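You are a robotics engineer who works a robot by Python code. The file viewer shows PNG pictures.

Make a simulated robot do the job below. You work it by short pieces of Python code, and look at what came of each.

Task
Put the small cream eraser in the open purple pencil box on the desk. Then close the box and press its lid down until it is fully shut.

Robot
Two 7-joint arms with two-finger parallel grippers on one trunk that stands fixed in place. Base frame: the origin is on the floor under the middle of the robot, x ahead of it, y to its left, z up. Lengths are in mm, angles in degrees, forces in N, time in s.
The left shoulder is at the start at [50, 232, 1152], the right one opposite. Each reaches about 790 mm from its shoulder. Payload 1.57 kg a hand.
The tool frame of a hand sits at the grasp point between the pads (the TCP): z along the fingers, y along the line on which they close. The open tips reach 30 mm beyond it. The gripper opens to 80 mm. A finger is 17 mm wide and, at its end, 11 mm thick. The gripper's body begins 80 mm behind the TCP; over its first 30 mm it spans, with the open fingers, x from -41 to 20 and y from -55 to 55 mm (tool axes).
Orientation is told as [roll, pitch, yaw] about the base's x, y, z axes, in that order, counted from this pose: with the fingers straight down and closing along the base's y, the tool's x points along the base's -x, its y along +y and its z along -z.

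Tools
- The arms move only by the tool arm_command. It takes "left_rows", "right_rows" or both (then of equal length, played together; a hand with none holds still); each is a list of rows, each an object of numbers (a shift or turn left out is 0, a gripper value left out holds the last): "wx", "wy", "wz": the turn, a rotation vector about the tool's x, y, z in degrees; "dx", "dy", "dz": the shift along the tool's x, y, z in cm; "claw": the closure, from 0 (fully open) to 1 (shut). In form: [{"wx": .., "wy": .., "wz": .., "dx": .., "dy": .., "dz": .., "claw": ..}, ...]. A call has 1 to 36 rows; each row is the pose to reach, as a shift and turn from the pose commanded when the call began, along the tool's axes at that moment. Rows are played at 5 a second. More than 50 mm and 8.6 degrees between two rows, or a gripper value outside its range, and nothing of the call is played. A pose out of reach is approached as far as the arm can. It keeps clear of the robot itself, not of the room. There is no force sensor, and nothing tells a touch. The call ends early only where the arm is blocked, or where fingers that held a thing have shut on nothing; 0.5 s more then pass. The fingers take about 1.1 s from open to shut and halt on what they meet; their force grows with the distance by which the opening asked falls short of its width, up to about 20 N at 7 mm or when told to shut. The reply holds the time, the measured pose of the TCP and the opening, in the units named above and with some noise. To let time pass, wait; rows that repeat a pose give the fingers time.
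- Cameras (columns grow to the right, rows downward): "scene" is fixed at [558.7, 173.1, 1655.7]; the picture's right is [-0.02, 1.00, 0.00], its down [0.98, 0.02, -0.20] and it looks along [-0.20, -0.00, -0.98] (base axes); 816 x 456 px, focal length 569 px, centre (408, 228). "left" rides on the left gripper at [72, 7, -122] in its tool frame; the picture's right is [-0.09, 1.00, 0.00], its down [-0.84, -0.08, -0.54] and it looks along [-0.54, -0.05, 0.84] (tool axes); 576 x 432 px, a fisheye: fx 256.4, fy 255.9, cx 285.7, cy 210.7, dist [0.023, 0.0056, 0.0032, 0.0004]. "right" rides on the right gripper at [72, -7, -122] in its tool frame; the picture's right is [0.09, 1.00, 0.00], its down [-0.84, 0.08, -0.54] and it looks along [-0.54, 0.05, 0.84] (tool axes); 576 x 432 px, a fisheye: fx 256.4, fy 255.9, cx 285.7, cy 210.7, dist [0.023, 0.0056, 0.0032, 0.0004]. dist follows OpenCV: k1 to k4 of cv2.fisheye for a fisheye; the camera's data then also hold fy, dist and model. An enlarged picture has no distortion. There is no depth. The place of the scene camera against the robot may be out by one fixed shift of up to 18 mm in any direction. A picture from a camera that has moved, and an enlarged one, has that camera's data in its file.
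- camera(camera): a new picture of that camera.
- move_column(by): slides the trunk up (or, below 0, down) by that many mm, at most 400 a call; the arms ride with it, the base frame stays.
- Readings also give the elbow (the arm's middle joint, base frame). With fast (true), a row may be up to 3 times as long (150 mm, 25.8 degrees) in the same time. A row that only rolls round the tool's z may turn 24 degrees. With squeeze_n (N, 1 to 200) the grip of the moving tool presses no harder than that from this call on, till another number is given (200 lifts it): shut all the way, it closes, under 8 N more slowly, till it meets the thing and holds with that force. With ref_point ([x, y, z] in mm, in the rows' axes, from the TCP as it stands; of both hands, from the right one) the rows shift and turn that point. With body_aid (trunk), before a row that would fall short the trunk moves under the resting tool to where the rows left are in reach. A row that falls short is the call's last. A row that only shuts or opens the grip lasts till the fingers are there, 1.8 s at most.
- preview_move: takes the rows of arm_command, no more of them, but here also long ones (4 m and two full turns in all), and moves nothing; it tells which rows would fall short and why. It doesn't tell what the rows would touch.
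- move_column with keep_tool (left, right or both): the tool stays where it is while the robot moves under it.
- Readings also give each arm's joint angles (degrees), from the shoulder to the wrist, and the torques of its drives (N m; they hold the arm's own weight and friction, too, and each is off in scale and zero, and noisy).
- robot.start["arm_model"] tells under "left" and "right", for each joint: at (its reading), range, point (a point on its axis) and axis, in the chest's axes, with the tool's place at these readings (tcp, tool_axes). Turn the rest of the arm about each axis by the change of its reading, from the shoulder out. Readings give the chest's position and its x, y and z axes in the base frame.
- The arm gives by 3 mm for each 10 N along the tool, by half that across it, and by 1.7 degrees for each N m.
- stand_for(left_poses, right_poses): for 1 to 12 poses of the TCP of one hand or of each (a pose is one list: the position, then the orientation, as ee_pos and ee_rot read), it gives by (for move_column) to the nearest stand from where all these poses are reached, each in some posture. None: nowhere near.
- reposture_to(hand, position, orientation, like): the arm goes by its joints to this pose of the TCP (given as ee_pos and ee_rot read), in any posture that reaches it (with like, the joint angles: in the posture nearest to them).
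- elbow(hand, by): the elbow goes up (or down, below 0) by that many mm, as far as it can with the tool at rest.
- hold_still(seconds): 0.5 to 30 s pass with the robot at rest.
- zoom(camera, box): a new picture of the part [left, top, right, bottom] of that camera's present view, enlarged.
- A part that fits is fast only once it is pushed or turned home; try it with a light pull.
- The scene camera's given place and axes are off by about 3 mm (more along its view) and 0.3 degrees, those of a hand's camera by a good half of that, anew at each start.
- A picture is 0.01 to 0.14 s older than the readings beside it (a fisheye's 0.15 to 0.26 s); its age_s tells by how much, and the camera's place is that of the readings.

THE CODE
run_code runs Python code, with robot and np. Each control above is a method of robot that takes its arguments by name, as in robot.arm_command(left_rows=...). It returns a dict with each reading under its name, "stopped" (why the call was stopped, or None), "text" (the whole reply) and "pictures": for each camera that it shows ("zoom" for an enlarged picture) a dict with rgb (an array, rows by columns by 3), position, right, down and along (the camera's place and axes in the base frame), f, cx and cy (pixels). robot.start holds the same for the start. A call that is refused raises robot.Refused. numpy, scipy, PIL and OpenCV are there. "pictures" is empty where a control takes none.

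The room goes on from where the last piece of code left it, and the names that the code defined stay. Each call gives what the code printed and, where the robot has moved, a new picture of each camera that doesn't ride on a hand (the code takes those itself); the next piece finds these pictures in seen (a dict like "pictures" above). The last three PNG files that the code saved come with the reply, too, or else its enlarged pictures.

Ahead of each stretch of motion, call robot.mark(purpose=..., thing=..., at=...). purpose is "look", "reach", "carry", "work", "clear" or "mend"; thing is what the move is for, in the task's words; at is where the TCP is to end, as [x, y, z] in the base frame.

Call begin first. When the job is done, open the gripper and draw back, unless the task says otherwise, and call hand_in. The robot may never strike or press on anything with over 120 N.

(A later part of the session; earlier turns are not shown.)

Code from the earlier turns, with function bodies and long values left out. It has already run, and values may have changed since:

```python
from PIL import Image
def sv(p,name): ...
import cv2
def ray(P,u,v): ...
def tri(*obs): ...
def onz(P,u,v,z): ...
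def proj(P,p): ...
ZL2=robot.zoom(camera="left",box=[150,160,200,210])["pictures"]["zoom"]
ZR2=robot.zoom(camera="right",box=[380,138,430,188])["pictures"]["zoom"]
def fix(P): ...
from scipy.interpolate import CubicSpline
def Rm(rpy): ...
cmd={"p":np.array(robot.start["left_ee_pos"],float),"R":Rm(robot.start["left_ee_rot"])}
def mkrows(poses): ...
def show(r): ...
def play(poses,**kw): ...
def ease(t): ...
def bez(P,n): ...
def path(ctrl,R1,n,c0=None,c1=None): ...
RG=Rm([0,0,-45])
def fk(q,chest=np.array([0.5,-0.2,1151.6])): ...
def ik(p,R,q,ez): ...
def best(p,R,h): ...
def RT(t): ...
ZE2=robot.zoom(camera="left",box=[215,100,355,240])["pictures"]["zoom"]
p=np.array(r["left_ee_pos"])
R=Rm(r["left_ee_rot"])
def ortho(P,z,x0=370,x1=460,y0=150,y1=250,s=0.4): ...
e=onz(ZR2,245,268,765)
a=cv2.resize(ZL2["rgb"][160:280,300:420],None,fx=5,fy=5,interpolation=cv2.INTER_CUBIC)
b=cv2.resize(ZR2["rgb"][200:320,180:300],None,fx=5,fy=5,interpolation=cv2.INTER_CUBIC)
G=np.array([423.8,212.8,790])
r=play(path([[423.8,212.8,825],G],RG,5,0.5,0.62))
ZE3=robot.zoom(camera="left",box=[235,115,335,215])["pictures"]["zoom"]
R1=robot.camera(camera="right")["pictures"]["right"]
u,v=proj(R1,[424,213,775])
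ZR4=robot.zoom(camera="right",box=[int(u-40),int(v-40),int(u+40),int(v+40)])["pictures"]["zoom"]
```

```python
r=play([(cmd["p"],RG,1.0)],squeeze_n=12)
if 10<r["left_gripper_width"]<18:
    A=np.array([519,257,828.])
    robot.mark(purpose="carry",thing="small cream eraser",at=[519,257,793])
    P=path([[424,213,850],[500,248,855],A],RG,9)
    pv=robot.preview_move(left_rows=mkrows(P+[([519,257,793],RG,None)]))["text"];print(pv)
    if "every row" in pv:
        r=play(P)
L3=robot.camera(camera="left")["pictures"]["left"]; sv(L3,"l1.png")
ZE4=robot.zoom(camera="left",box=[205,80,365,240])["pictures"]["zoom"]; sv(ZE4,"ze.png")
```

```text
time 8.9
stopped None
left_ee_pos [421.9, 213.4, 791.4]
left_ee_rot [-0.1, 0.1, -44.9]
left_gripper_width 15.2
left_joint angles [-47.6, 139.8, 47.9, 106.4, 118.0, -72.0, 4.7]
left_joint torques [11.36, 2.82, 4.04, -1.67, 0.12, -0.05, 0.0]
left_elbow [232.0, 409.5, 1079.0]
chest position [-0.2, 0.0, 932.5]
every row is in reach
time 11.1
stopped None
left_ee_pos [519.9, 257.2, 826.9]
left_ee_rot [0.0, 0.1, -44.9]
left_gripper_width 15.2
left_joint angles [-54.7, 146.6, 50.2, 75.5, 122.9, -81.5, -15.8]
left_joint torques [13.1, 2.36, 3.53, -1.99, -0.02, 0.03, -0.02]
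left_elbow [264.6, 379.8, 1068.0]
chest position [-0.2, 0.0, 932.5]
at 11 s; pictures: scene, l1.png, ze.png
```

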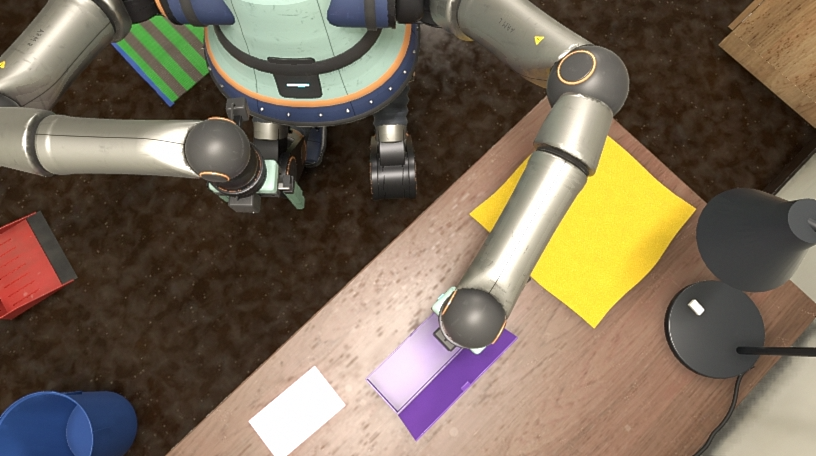

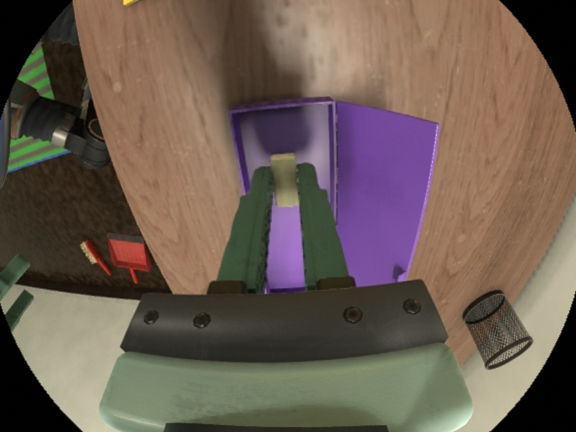

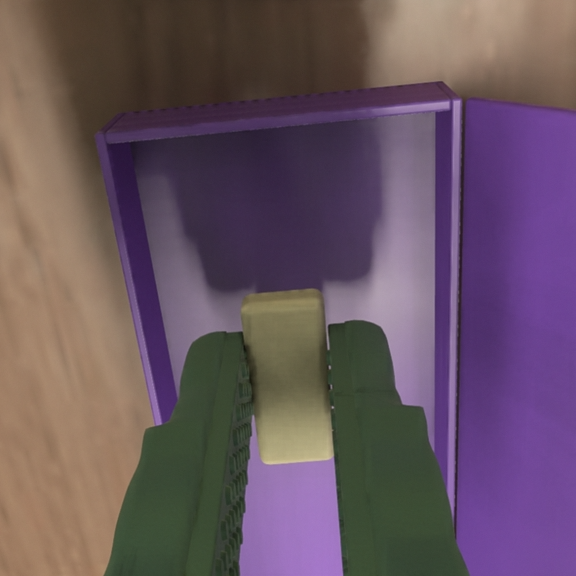

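```python
robot.mark(purpose="carry",thing="small cream eraser",at=[519,257,793.5])
r=play(path([[519,257,793.5]],RG,4))
if abs(r["left_ee_pos"][2]-794)<2.5:
    robot.mark(purpose="clear",thing="small cream eraser",at=[519,257,793.5])
    r=play([(cmd["p"],RG,0.68)])
ZE5=robot.zoom(camera="left",box=[205,80,365,240])["pictures"]["zoom"]; sv(ZE5,"ze.png")
L4=robot.camera(camera="left")["pictures"]["left"]; sv(L4,"l1.png")
```

```text
time 12.2
stopped None
left_ee_pos [518.7, 255.2, 793.7]
left_ee_rot [0.0, 0.1, -44.9]
left_gripper_width 15.2
left_joint angles [-57.2, 145.9, 48.9, 78.4, 121.2, -77.0, -14.2]
left_joint torques [13.58, 2.54, 4.0, -1.8, 0.06, -0.02, 0.01]
left_elbow [267.9, 383.5, 1059.8]
chest position [-0.1, 0.0, 932.5]
time 12.7
stopped None
left_ee_pos [518.5, 255.1, 793.8]
left_ee_rot [0.0, 0.1, -44.9]
left_gripper_width 25.3
left_joint angles [-57.2, 145.9, 48.9, 78.4, 121.2, -77.0, -14.2]
left_joint torques [13.61, 2.36, 3.97, -1.92, 0.08, -0.07, 0.0]
left_elbow [267.9, 383.5, 1059.8]
chest position [-0.2, 0.0, 932.5]
at 13 s; pictures: scene, ze.png, l1.png
```

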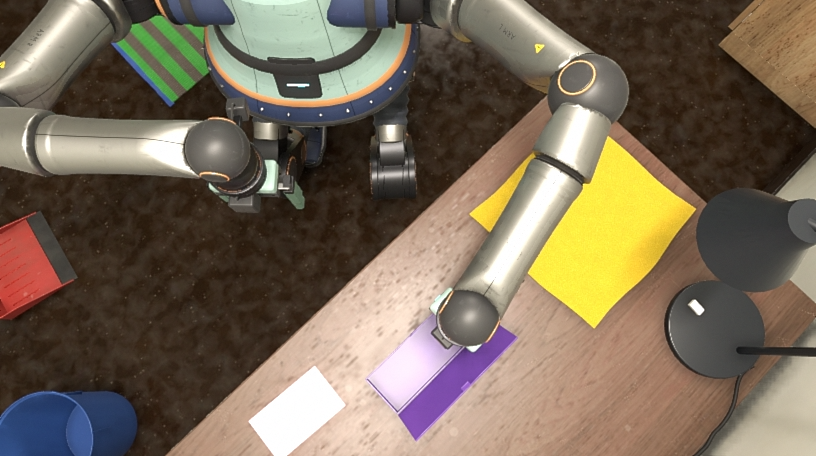

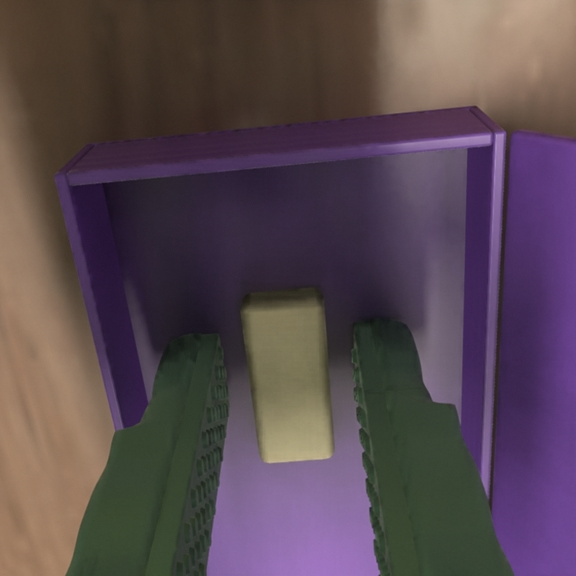

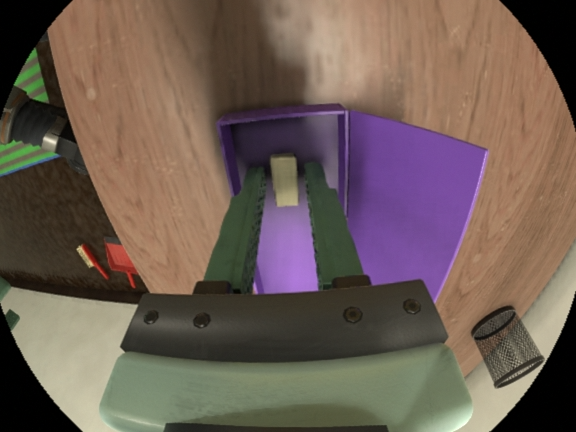

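```python
H=np.array([580.3,244.0,0]);U=np.array([1,-1,0])/2**.5;N=np.array([1,1,0])/2**.5
def tcp(u,n,z,t):
    R=RT(t);return H+U*u+N*n+[0,0,z]-R@[0,0,30],R
def spl(W,n,prof=None):
    W=np.array(W,float);d=np.r_[0,np.cumsum(np.linalg.norm(np.diff(W[:,:3],axis=0),axis=1))]
    cs=CubicSpline(d,W,bc_type="natural");e=ease(np.arange(1,n+1)/n) if prof is None else prof
    return cs(e*d[-1])
s=cmd["p"]-H
W=spl([[s@U,s@N,s[2]-30,0],[-51,-32,805,3],[-42,-8,852,10],[-27,30,868,17],[-16,57,854,20],[-12,61,830,20]],12)
cl=[0.68,0.68,0.72,0.82,0.92,1,1,1,1,1,1,1]
P=[(*tcp(*w),c) for w,c in zip(W,cl)]
print(W.round(0))
WA=[[-12,61,830,20],[-11,40,834,20],[-9,12,839,19],[-6,-16,835,17],[-3,-40,820,14],[0,-54,800,12]]
PA=[(*tcp(*w),None) for w in spl(WA,12)]+[(*tcp(0,-56,778,12),None)]
pv=robot.preview_move(left_rows=mkrows(P+PA))["text"];print(pv)
if "every row" in pv:
    robot.mark(purpose="reach",thing="lid of the purple pencil box",at=P[-1][0].tolist())
    r=play(P)
    L5=robot.camera(camera="left")["pictures"]["left"]; sv(L5,"l1.png")
    R2=robot.camera(camera="right")["pictures"]["right"]; sv(R2,"r1.png")
```

```text
[[-52. -34. 767.   0.]
 [-52. -34. 778.   1.]
 [-52. -34. 794.   2.]
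 [-50. -30. 814.   4.]
 [-47. -21. 835.   7.]
 [-41.  -6. 854.  10.]
 [-33.  14. 866.  14.]
 [-25.  36. 867.  18.]
 [-18.  54. 858.  20.]
 [-14.  60. 845.  20.]
 [-12.  61. 834.  20.]
 [-12.  61. 830.  20.]]
every row is in reach
time 15.5
stopped None
left_ee_pos [608.4, 303.4, 857.6]
left_ee_rot [-0.1, -20.2, -45.1]
left_gripper_width 0.0
left_joint angles [-62.2, 143.9, 57.4, 53.3, 128.3, -75.0, -35.3]
left_joint torques [14.16, 2.71, 3.49, -1.89, 0.23, 0.23, -0.02]
left_elbow [276.6, 390.3, 1038.9]
chest position [-0.2, 0.0, 932.5]
at 16 s; pictures: scene, l1.png, r1.png
```

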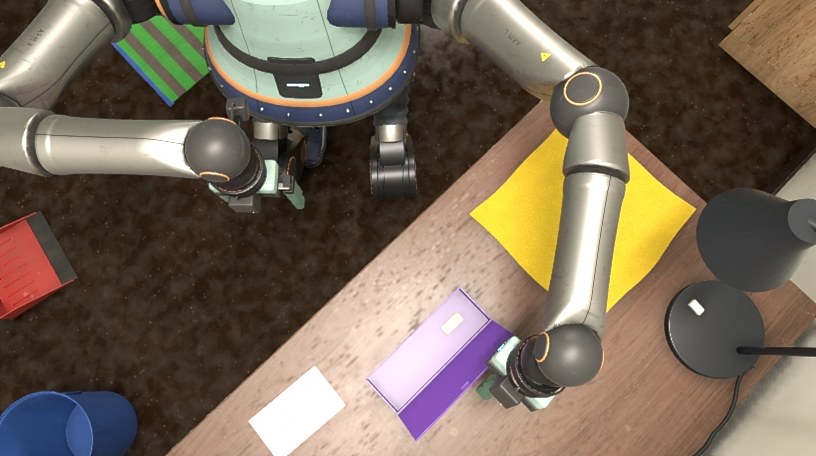

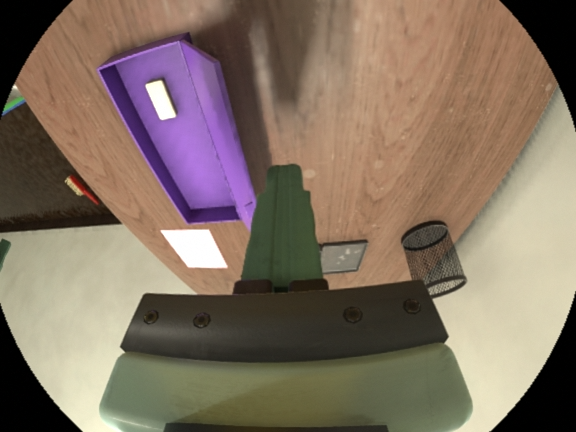

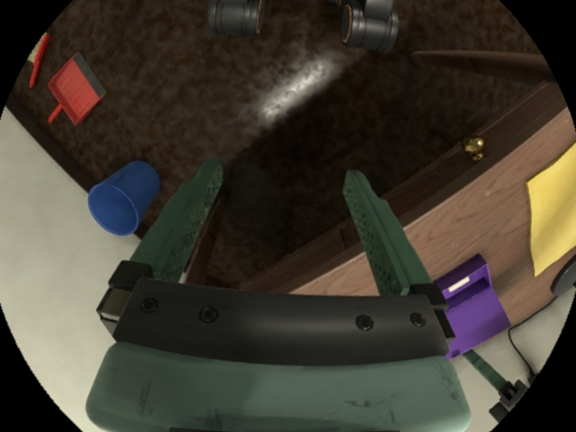

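```python
P=[(*tcp(*w),None) for w in spl([[-12,61,830,20],[-11,40,834,20],[-9,15,838,19],[-8,2,838,18]],7)]
robot.mark(purpose="work",thing="lid of the purple pencil box",at=P[-1][0].tolist())
r=play(P)
L6=robot.camera(camera="left")["pictures"]["left"]; sv(L6,"l1.png")
ZR5=robot.zoom(camera="right",box=[410,245,530,365])["pictures"]["zoom"]; sv(ZR5,"zr.png")
```

```text
time 17.4
stopped None
left_ee_pos [568.6, 258.3, 865.3]
left_ee_rot [-0.1, -18.0, -45.0]
left_gripper_width 0.0
left_joint angles [-55.2, 141.6, 55.3, 70.2, 125.7, -72.5, -22.7]
left_joint torques [13.11, 3.72, 4.32, -2.25, 0.23, 0.25, -0.04]
left_elbow [254.1, 401.9, 1061.5]
chest position [-0.2, 0.0, 932.5]
at 17 s; pictures: scene, l1.png, zr.png
```

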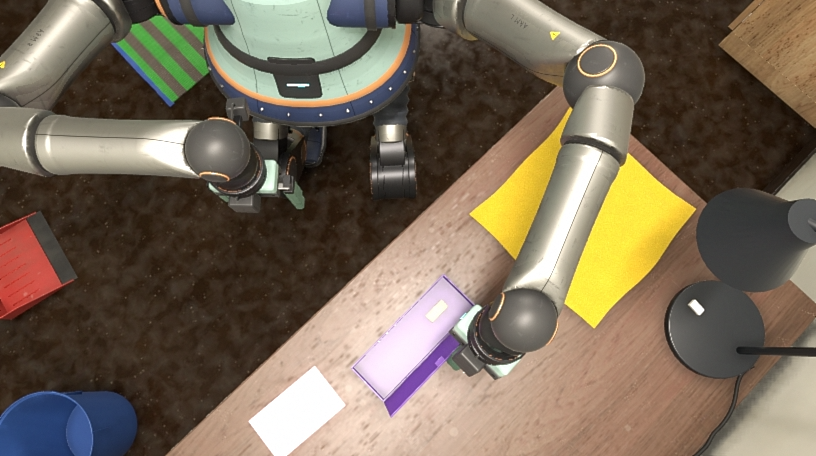

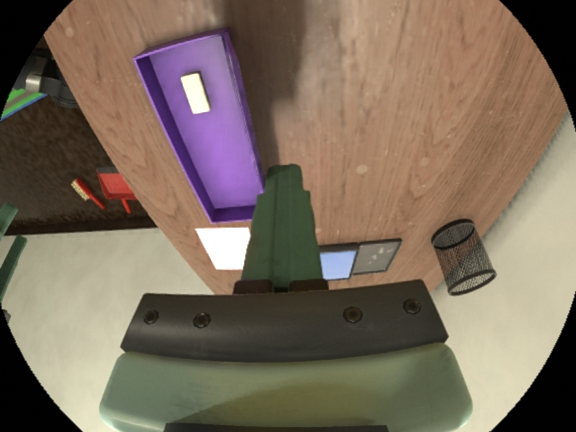

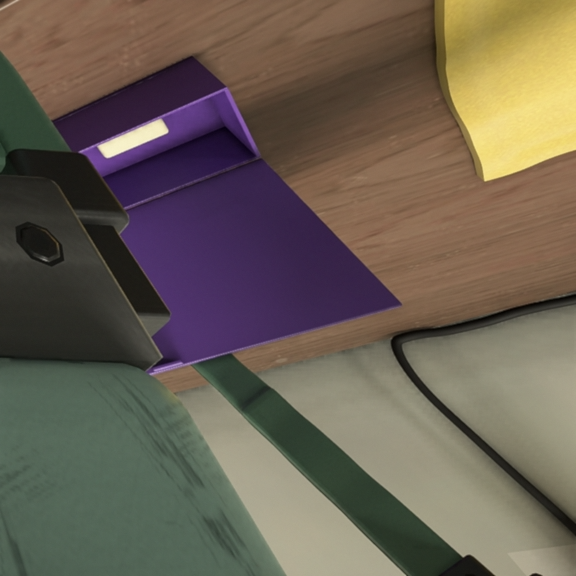

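```python
ZS4=fix(robot.zoom(camera="scene",box=[340,265,520,425])["pictures"]["zoom"]); sv(ZS4,"zs.png")
ZB2=robot.zoom(camera="left",box=[110,15,330,235])["pictures"]["zoom"]; sv(ZB2,"zb.png")
print(r["right_ee_pos"],r["right_ee_rot"],r["right_joint angles"],r["right_elbow"])
```

```text
[346.9, -24.1, 856.9] [0.1, -0.1, 0.0] [110.9, 18.6, -86.1, 104.6, -68.2, 94.8, -92.4] [314.4, -308.8, 1033.0]
at 17 s; pictures: zs.png, zb.png
```

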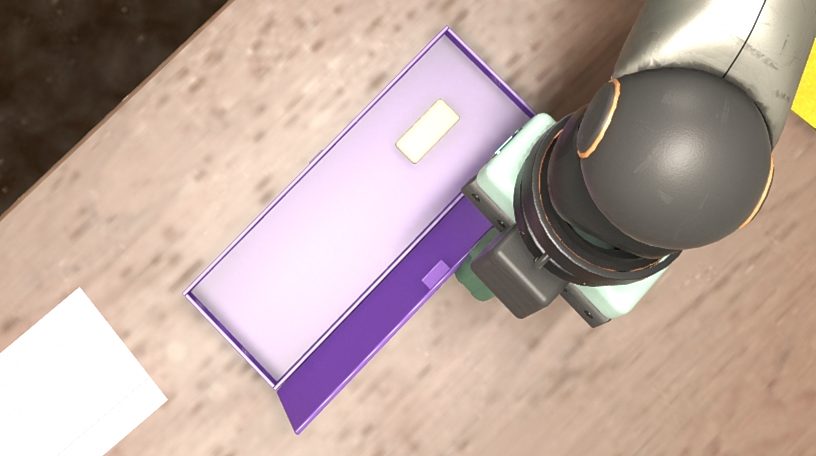

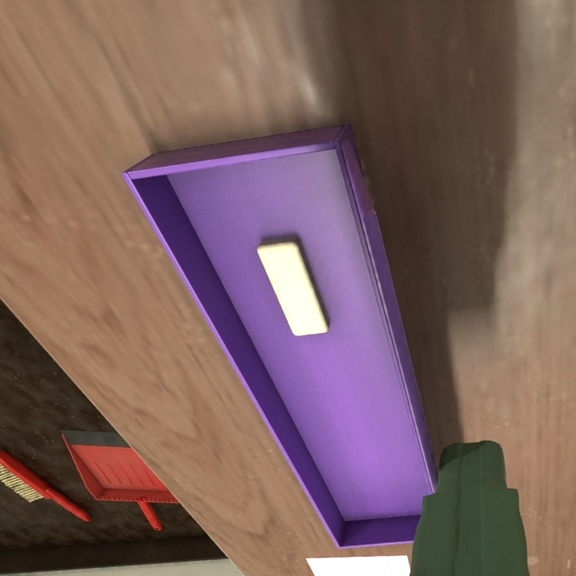

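```python
def bx(p): 
    s=np.array(p)-H; return np.array([s@U,s@N,s[2]]).round(1)
for nm,obs in [("front1",[(ZS4,448,26),(ZB2,123,173),(ZR5,228,87)]),("front1 bottom",[(ZB2,154,153),(ZR5,193,55)]),("front2",[(ZS4,184,294),(ZB2,338,548)]),("hinge1",[(ZB2,343,143),(ZR5,261,156)]),("hinge1 bottom",[(ZB2,350,124),(ZR5,229,122)]),("lid1",[(ZB2,374,213),(ZR5,402,304)]),("eraser",[(ZS4,428,131),(ZB2,294,290),(ZR5,134,138)])]:
    p,e=tri(*obs);print(nm,p,bx(p),e)
print("orig front",bx([461.9,265.6,783.7]))
for z in (784,790,796): print("hinge2",bx(onz(ZS4,275,388,z)))
for z in (850,856,862,868): print("lid2",bx(onz(ZS4,297,434,z)))
```

```text
front1 [443.5 241.1 784.1] [-94.7 -98.8 784.1] [1.4, 2.8, 1.5]
front1 bottom [444.  241.2 760.3] [-94.4 -98.4 760.3] [2.2, 2.2]
front2 [586.6 103.6 783.3] [103.7 -94.8 783.3] [1.4, 1.4]
hinge1 [492.4 291.1 784.3] [-95.5 -28.8 784.3] [2.2, 2.2]
hinge1 bottom [491.  290.7 761.3] [-96.2 -30.1 761.3] [2.4, 2.4]
lid1 [504.7 304.4 855.2] [-96.2 -10.7 855.2] [1.4, 1.4]
eraser [498.8 232.  769.6] [-49.1 -66.1 769.6] [1.2, 1.9, 1.0]
orig front [-99.  -68.4 783.7]
hinge2 [101.5 -28.5 784. ]
hinge2 [100.9 -28.7 790. ]
hinge2 [100.3 -29.  796. ]
lid2 [102.1  -8.5 850. ]
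lid2 [101.5  -8.9 856. ]
lid2 [100.9  -9.3 862. ]
lid2 [100.3  -9.7 868. ]
at 17 s; pictures: none, as the robot has not moved
```

```python
P=[(*tcp(*w),None) for w in spl([[-8,2,838,18],[-8,-7,835,18],[-8,-16,832.5,18]],5)]
robot.mark(purpose="work",thing="lid of the purple pencil box",at=P[-1][0].tolist())
r=play(P)
ZS5=fix(robot.zoom(camera="scene",box=[340,265,520,425])["pictures"]["zoom"]); sv(ZS5,"zs.png")
ZB3=robot.zoom(camera="left",box=[110,15,330,235])["pictures"]["zoom"]; sv(ZB3,"zb.png")
ZR6=robot.zoom(camera="right",box=[410,245,530,365])["pictures"]["zoom"]; sv(ZR6,"zr.png")
```

```text
time 18.6
stopped None
left_ee_pos [555.6, 245.9, 861.1]
left_ee_rot [-0.1, -18.0, -45.0]
left_gripper_width 0.0
left_joint angles [-53.7, 140.5, 54.7, 76.2, 124.7, -70.4, -18.7]
left_joint torques [13.19, 2.74, 4.32, -1.9, 0.13, 0.27, 0.02]
left_elbow [248.0, 410.7, 1065.0]
chest position [-0.2, 0.0, 932.5]
at 19 s; pictures: scene, zs.png, zb.png, zr.png
```

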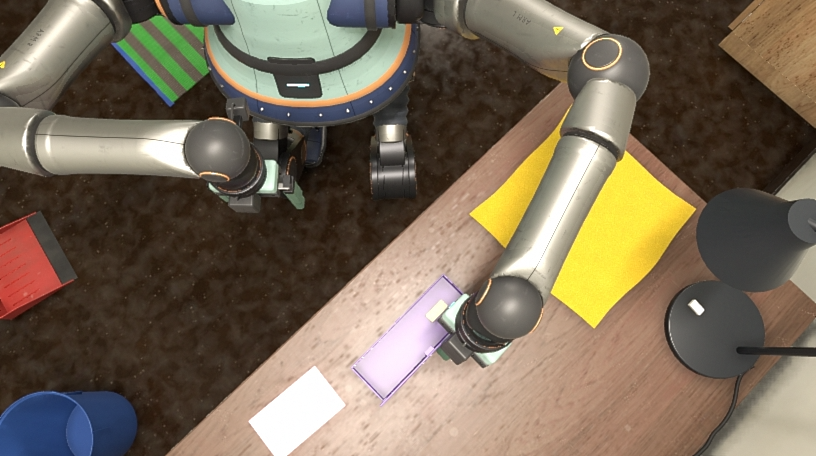

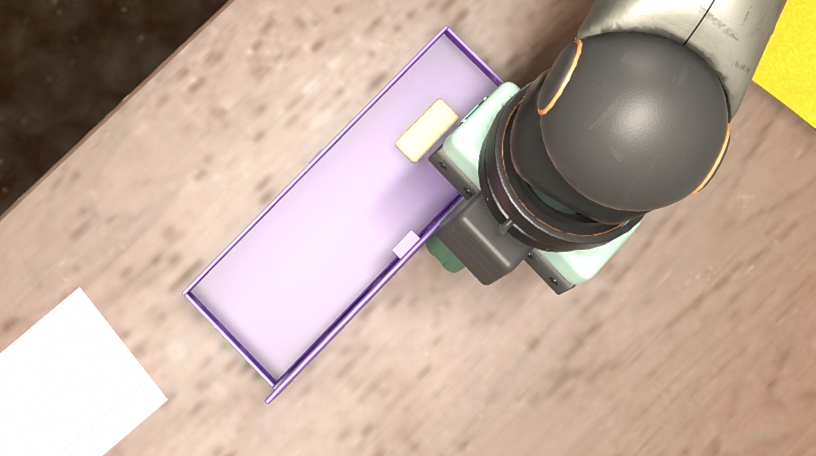

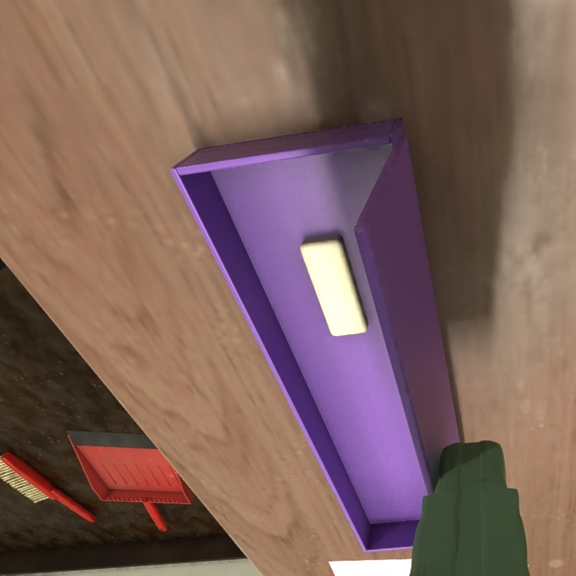

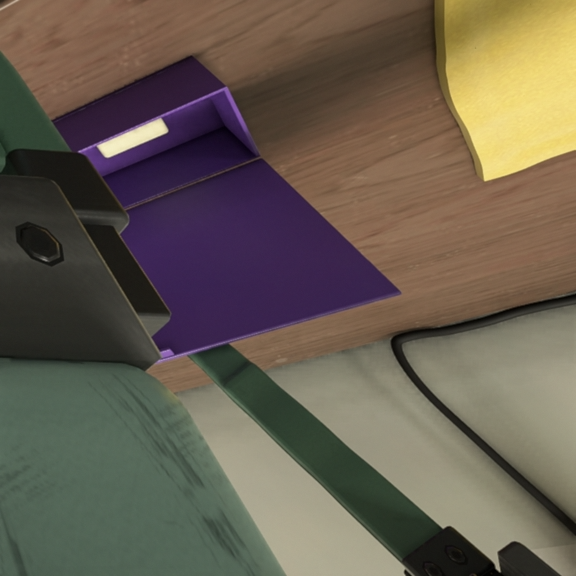

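```python
WA=[[-8,-16,832.5,18],[-8,-29,830.2,17.5],[-8,-40.6,825.5,16.5],[-8,-50.9,819,15],[-8,-59.4,810.5,13],[-8,-65.9,800.5,11],[-8,-68.4,793,10]]
P=[(*tcp(*w),None) for w in spl(WA,10)]
pv=robot.preview_move(left_rows=mkrows(P+[(*tcp(-8,-69,775,10),None)]))["text"];print(pv)
if "every row" in pv:
    robot.mark(purpose="work",thing="lid of the purple pencil box",at=P[-1][0].tolist())
    r=play(P);print(cmd["p"])
    ZS6=fix(robot.zoom(camera="scene",box=[340,265,520,425])["pictures"]["zoom"]); sv(ZS6,"zs.png")
    ZB4=robot.zoom(camera="left",box=[180,20,400,240])["pictures"]["zoom"]; sv(ZB4,"zb.png")
    ZR7=robot.zoom(camera="right",box=[415,240,485,310])["pictures"]["zoom"]; sv(ZR7,"zr.png")
```

```text
every row is in reach
time 20.8
stopped None
left_ee_pos [522.1, 206.3, 822.2]
left_ee_rot [-0.1, -10.0, -44.7]
left_gripper_width 0.0
left_joint angles [-53.6, 145.4, 51.7, 84.3, 122.8, -69.5, -8.6]
left_joint torques [12.71, 1.94, 4.01, -1.76, 0.02, 0.2, 0.0]
left_elbow [259.4, 388.0, 1072.0]
chest position [-0.2, -0.1, 932.5]
[522.5934078  204.97438454 822.54423259]
at 21 s; pictures: scene, zs.png, zb.png, zr.png
```

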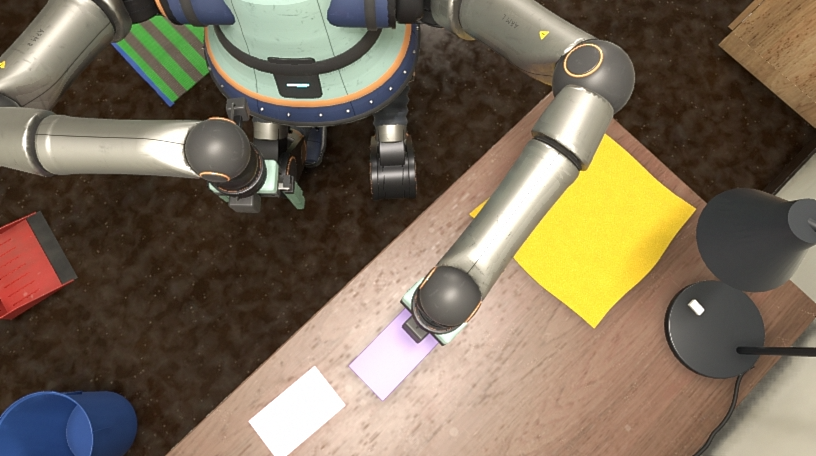

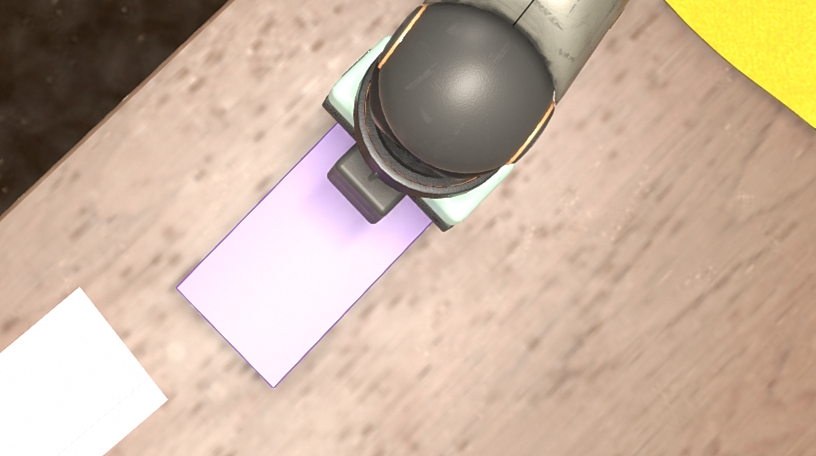

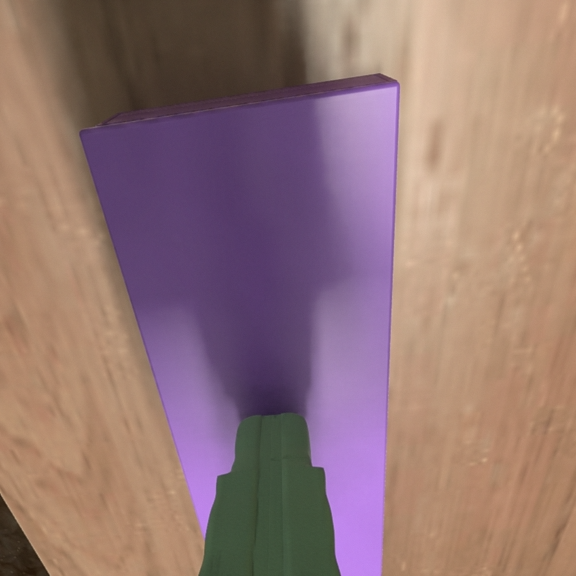

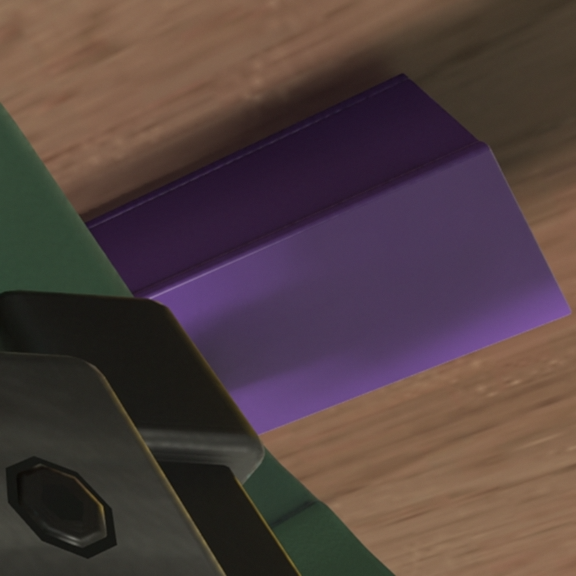

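```python
for nm,obs in [("lid front1",[(ZB4,80,131),(ZR7,489,147)]),("lid hinge1",[(ZB4,399,84),(ZR7,571,314)]),("front bottom",[(ZB4,118,112),(ZR7,404,73)])]:
    p,e=tri(*obs);print(nm,p,bx(p),e)
top=tri((ZB3,171,168),(ZR6,228,87))[0];print(top,proj(ZR7,top))
ZR8=robot.zoom(camera="right",box=[450,240,490,280])["pictures"]["zoom"]
def gam(P,g=0.55): return (255*(P["rgb"]/255.)**g).astype("u1")
Image.fromarray(gam(ZR8)).save("zr.png")
ZB5=robot.zoom(camera="left",box=[205,45,345,110])["pictures"]["zoom"]; Image.fromarray(gam(ZB5,0.7)).save("zb.png")
tq0=np.array(r["left_joint torques"])
```

```text
lid front1 [439.1 236.5 787.4] [ -94.5 -105.1  787.4] [0.6, 0.6]
lid hinge1 [487.8 287.5 788.7] [-96.2 -34.6 788.7] [0.3, 0.3]
front bottom [441.  239.2 760.8] [ -95.1 -101.9  760.8] [0.5, 0.5]
[442.8 241.1 784.5] [485.22309316 152.81508546]
at 21 s; pictures: zr.png, zb.png
```

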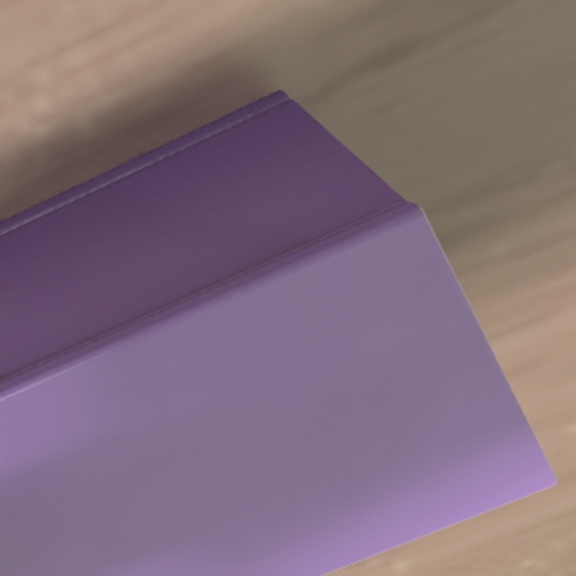

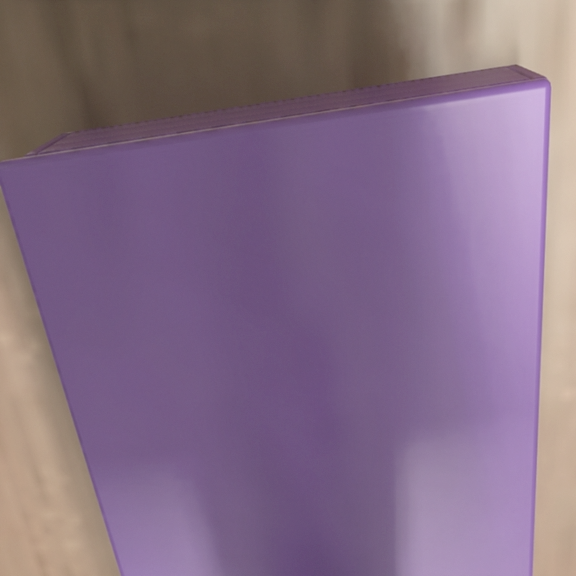

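```python
WP=[[-6.5,-72,793,10.5],[-2,-81,792.8,11.5],[0.5,-86,791.5,12],[1,-87,789,12],[1,-87,786,12],[1,-87,783.5,12],[1,-87,782,12]]
P=[(*tcp(*w),None) for w in WP]
pv=robot.preview_move(left_rows=mkrows(P))["text"];print(pv)
def force(r,tq):
    q=np.array(r["left_joint angles"]);J=np.array([(fk(q+0.01*np.eye(7)[i])[0]-fk(q)[0])/1000/np.radians(0.01) for i in range(7)])
    return np.linalg.lstsq(J,np.array(r["left_joint torques"])-tq,rcond=None)[0].round(1)
if "every row" in pv:
    robot.mark(purpose="work",thing="lid of the purple pencil box",at=P[-1][0].tolist())
    r=play(P);print(cmd["p"],force(r,tq0))
    ZB6=robot.zoom(camera="left",box=[200,20,420,240])["pictures"]["zoom"]; Image.fromarray(gam(ZB6,0.7)).save("zb.png")
    ZR9=robot.zoom(camera="right",box=[450,240,490,280])["pictures"]["zoom"];Image.fromarray(np.hstack([gam(ZR8),gam(ZR9)])).save("zr.png")
```

```text
every row is in reach
time 22.4
stopped None
left_ee_pos [514.6, 187.2, 817.1]
left_ee_rot [0.4, -12.4, -45.0]
left_gripper_width 0.0
left_joint angles [-53.0, 145.5, 51.8, 88.7, 121.6, -65.4, -4.6]
left_joint torques [7.09, 4.18, 1.81, 0.73, 0.53, 0.41, 0.07]
left_elbow [253.9, 389.6, 1075.4]
chest position [-0.7, -0.2, 930.1]
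[515.07834382 186.18507625 811.34442802] [  1.5  -5.4 -12.7]
at 22 s; pictures: scene, zb.png, zr.png
```

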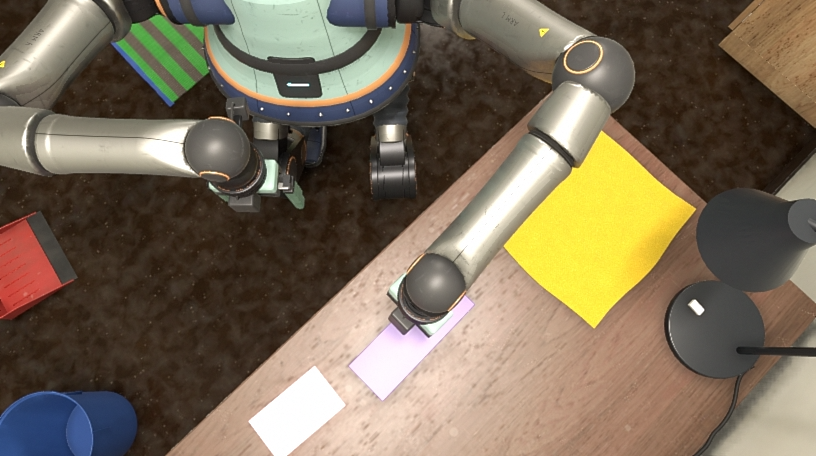

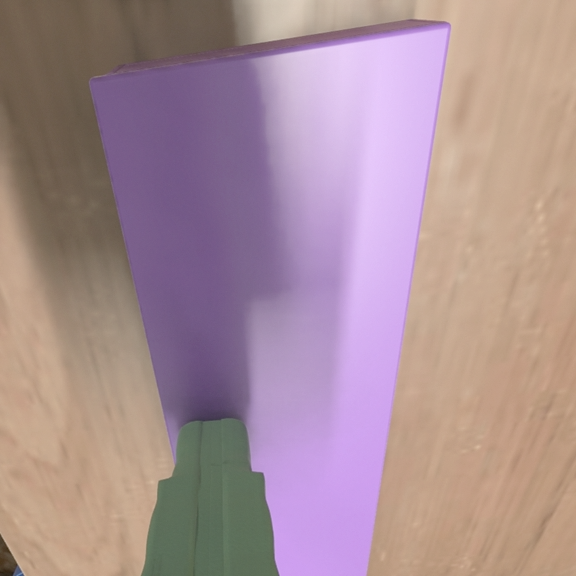

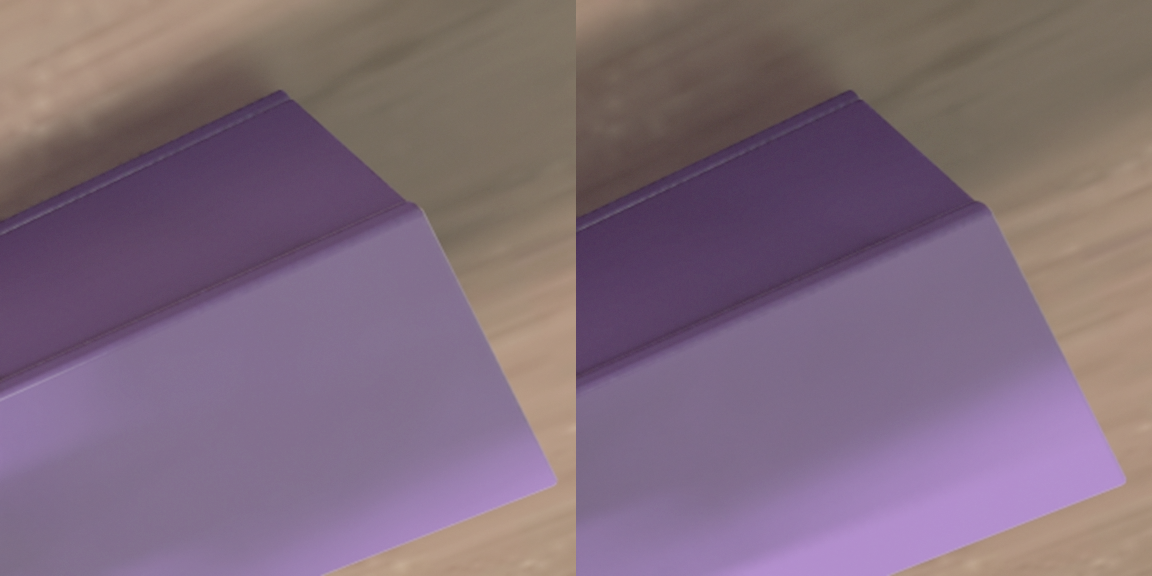

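```python
def hgt(P,b,t):
    B=onz(P,*b,760);zs=np.arange(760,800,0.1)
    e=[np.linalg.norm(proj(P,[B[0],B[1],z])-t) for z in zs];i=np.argmin(e);return B.round(1),round(zs[i]-760,1),round(e[i],1)
print("open rim",hgt(ZR6,(193,55),(228,87)))
print("before: rim",hgt(ZR8,(283,89),(408,201)),"lid top",hgt(ZR8,(283,89),(423,210)))
print("pressed: rim",hgt(ZR9,(277,89),(398,200)),"lid top",hgt(ZR9,(277,89),(414,209)))
print(ZR8["position"],ZR9["position"])
for nm,obs in [("lid front1",[(ZB6,89,80),(ZR9,414,209)]),("lid hinge1",[(ZB6,451,25),(ZR9,551,483)])]:
    p,e=tri(*obs);print(nm,p,bx(p),e)
def cr(P,x,y,s=60,f=5): return cv2.resize(gam(P,0.5)[y-s:y+s,x-s:x+s],None,fx=f,fy=f,interpolation=cv2.INTER_CUBIC)
Image.fromarray(np.hstack([cr(ZR8,390,210),cr(ZR9,384,210)])).save("c.png")
ZR10=robot.zoom(camera="right",box=[405,250,455,300])["pictures"]["zoom"];Image.fromarray(gam(ZR10)).save("zr.png")
ZB7=robot.zoom(camera="left",box=[225,30,295,85])["pictures"]["zoom"]; Image.fromarray(gam(ZB7,0.7)).save("zb.png")
```

```text
open rim (array([442.5, 242.5, 760. ]), np.float64(23.8), np.float64(0.6))
before: rim (array([441. , 240.5, 760. ]), np.float64(22.7), np.float64(0.6)) lid top (array([441. , 240.5, 760. ]), np.float64(24.8), np.float64(2.7))
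pressed: rim (array([441.3, 238.5, 760. ]), np.float64(22.2), np.float64(2.1)) lid top (array([441.3, 238.5, 760. ]), np.float64(24.5), np.float64(1.9))
[274.1 -30.6 979.5] [274.4 -31.7 979.6]
lid front1 [440.3 236.7 785.7] [ -93.8 -104.2  785.7] [0.4, 0.4]
lid hinge1 [489.6 288.4 787. ] [-95.5 -32.7 787. ] [0.2, 0.2]
at 22 s; pictures: c.png, zr.png, zb.png
```

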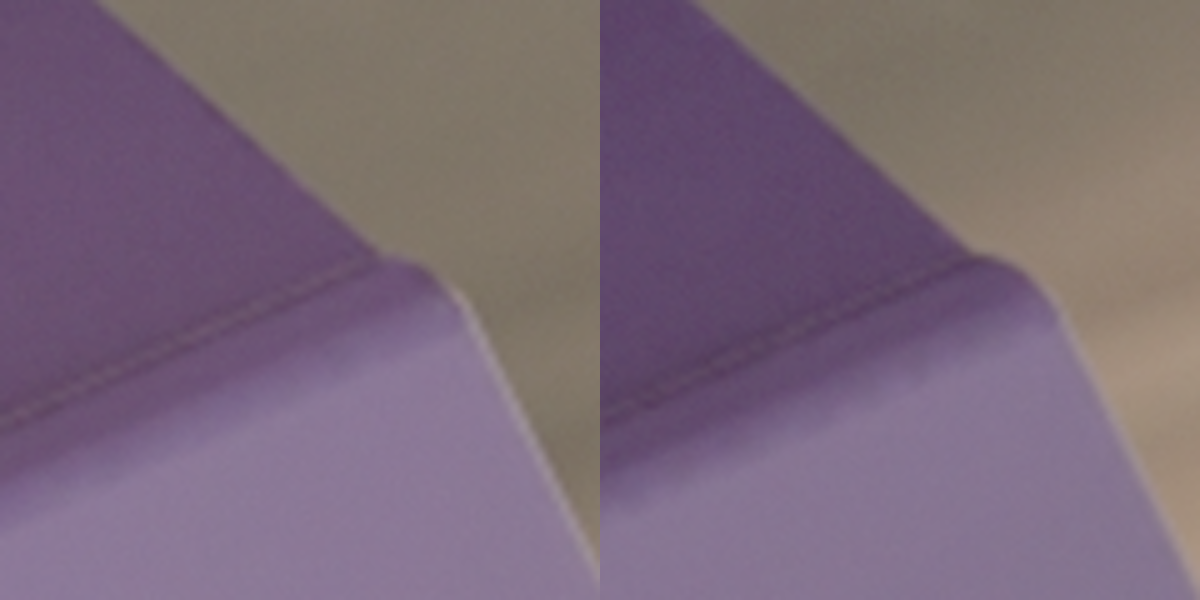

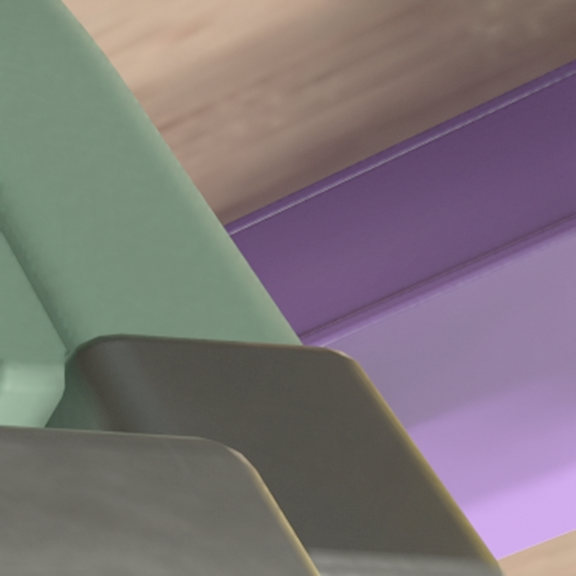

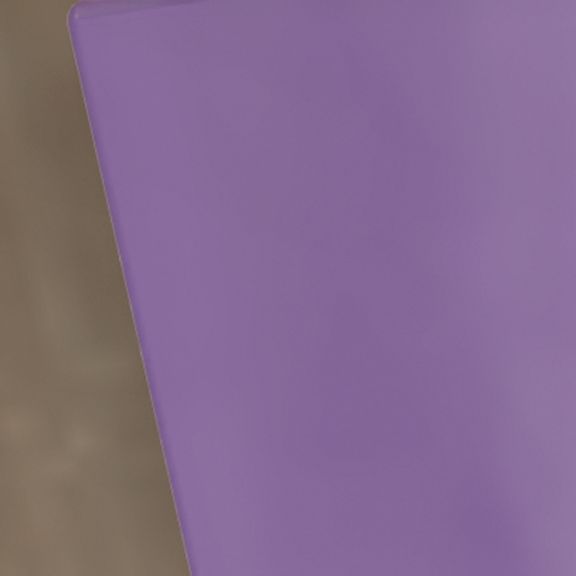

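```python
E=[455,275,925]
P=path([cmd["p"]+[0,0,70],E],RT(8),9)
cl=[1,1,1,0.85,0.68,0.5,0.32,0.15,0]
P=[(p,R,c) for (p,R,_),c in zip(P,cl)]
pv=robot.preview_move(left_rows=mkrows(P))["text"];print(pv)
if "every row" in pv:
    robot.mark(purpose="clear",thing="purple pencil box",at=E)
    r=play(P)
    ZS7=fix(robot.zoom(camera="scene",box=[340,265,520,425])["pictures"]["zoom"]); sv(ZS7,"zs.png")
    L7=robot.camera(camera="left")["pictures"]["left"]
    u,v=proj(L7,[470,255,775])
    ZB8=robot.zoom(camera="left",box=[int(u-50),int(v-50),int(u+50),int(v+50)])["pictures"]["zoom"]; Image.fromarray(gam(ZB8,0.7)).save("zb.png")
    ZR11=robot.zoom(camera="right",box=[450,240,490,280])["pictures"]["zoom"];Image.fromarray(np.hstack([gam(ZR9),gam(ZR11)])).save("zr.png")
```

```text
every row is in reach
time 24.6
stopped None
left_ee_pos [453.6, 272.4, 924.4]
left_ee_rot [-0.1, -8.1, -45.0]
left_gripper_width 80.5
left_joint angles [-37.5, 133.2, 53.2, 90.1, 124.7, -87.7, -11.3]
left_joint torques [10.47, 5.21, 4.22, -2.18, 0.18, -0.01, -0.05]
left_elbow [189.7, 430.7, 1096.8]
chest position [0.8, -0.3, 932.4]
at 25 s; pictures: scene, zs.png, zb.png, zr.png
```

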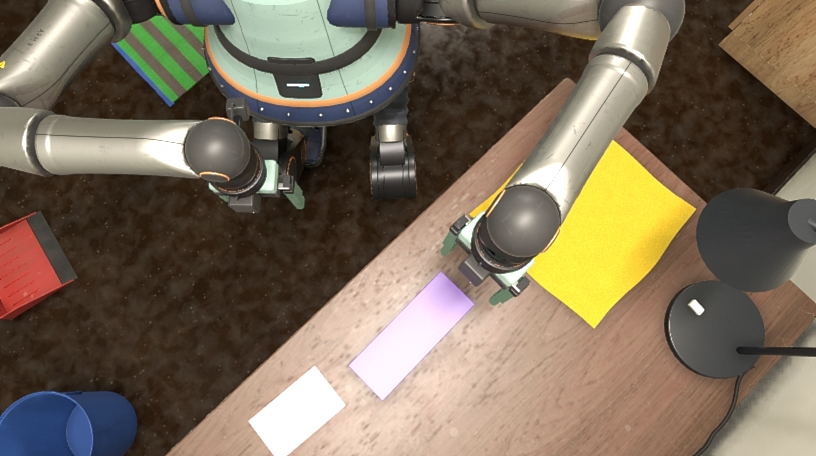

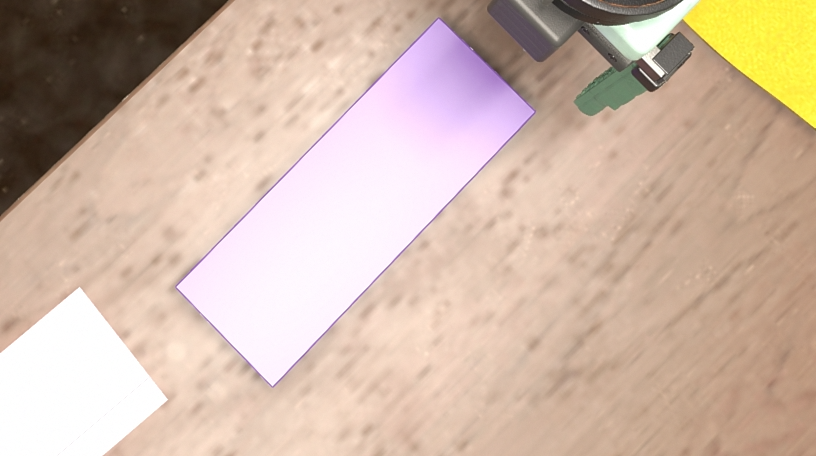

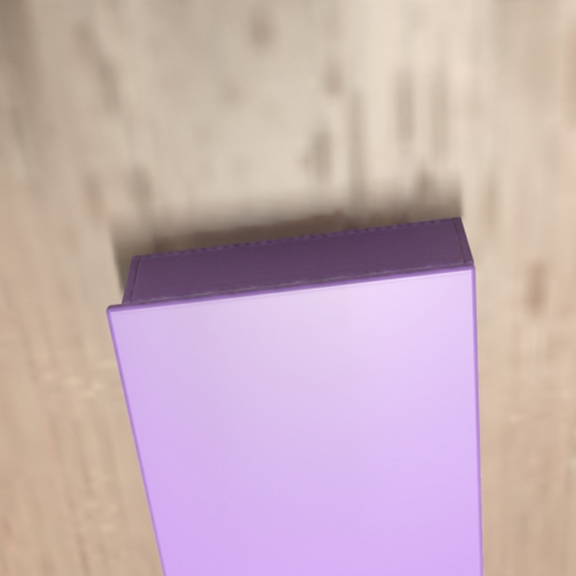

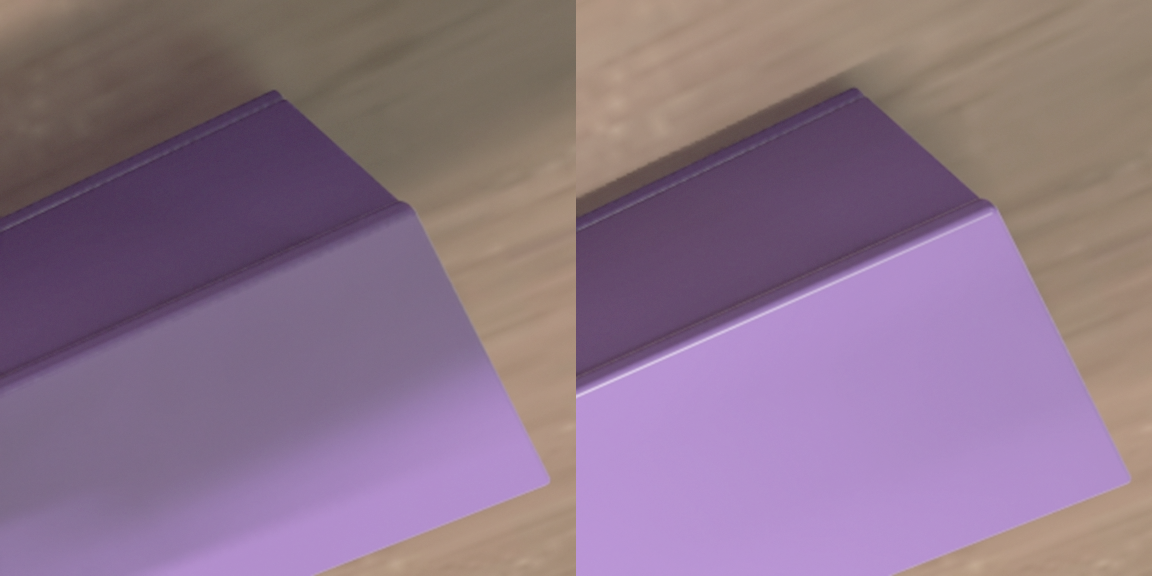

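Request:
hand_in()

```text
Handed in.
```

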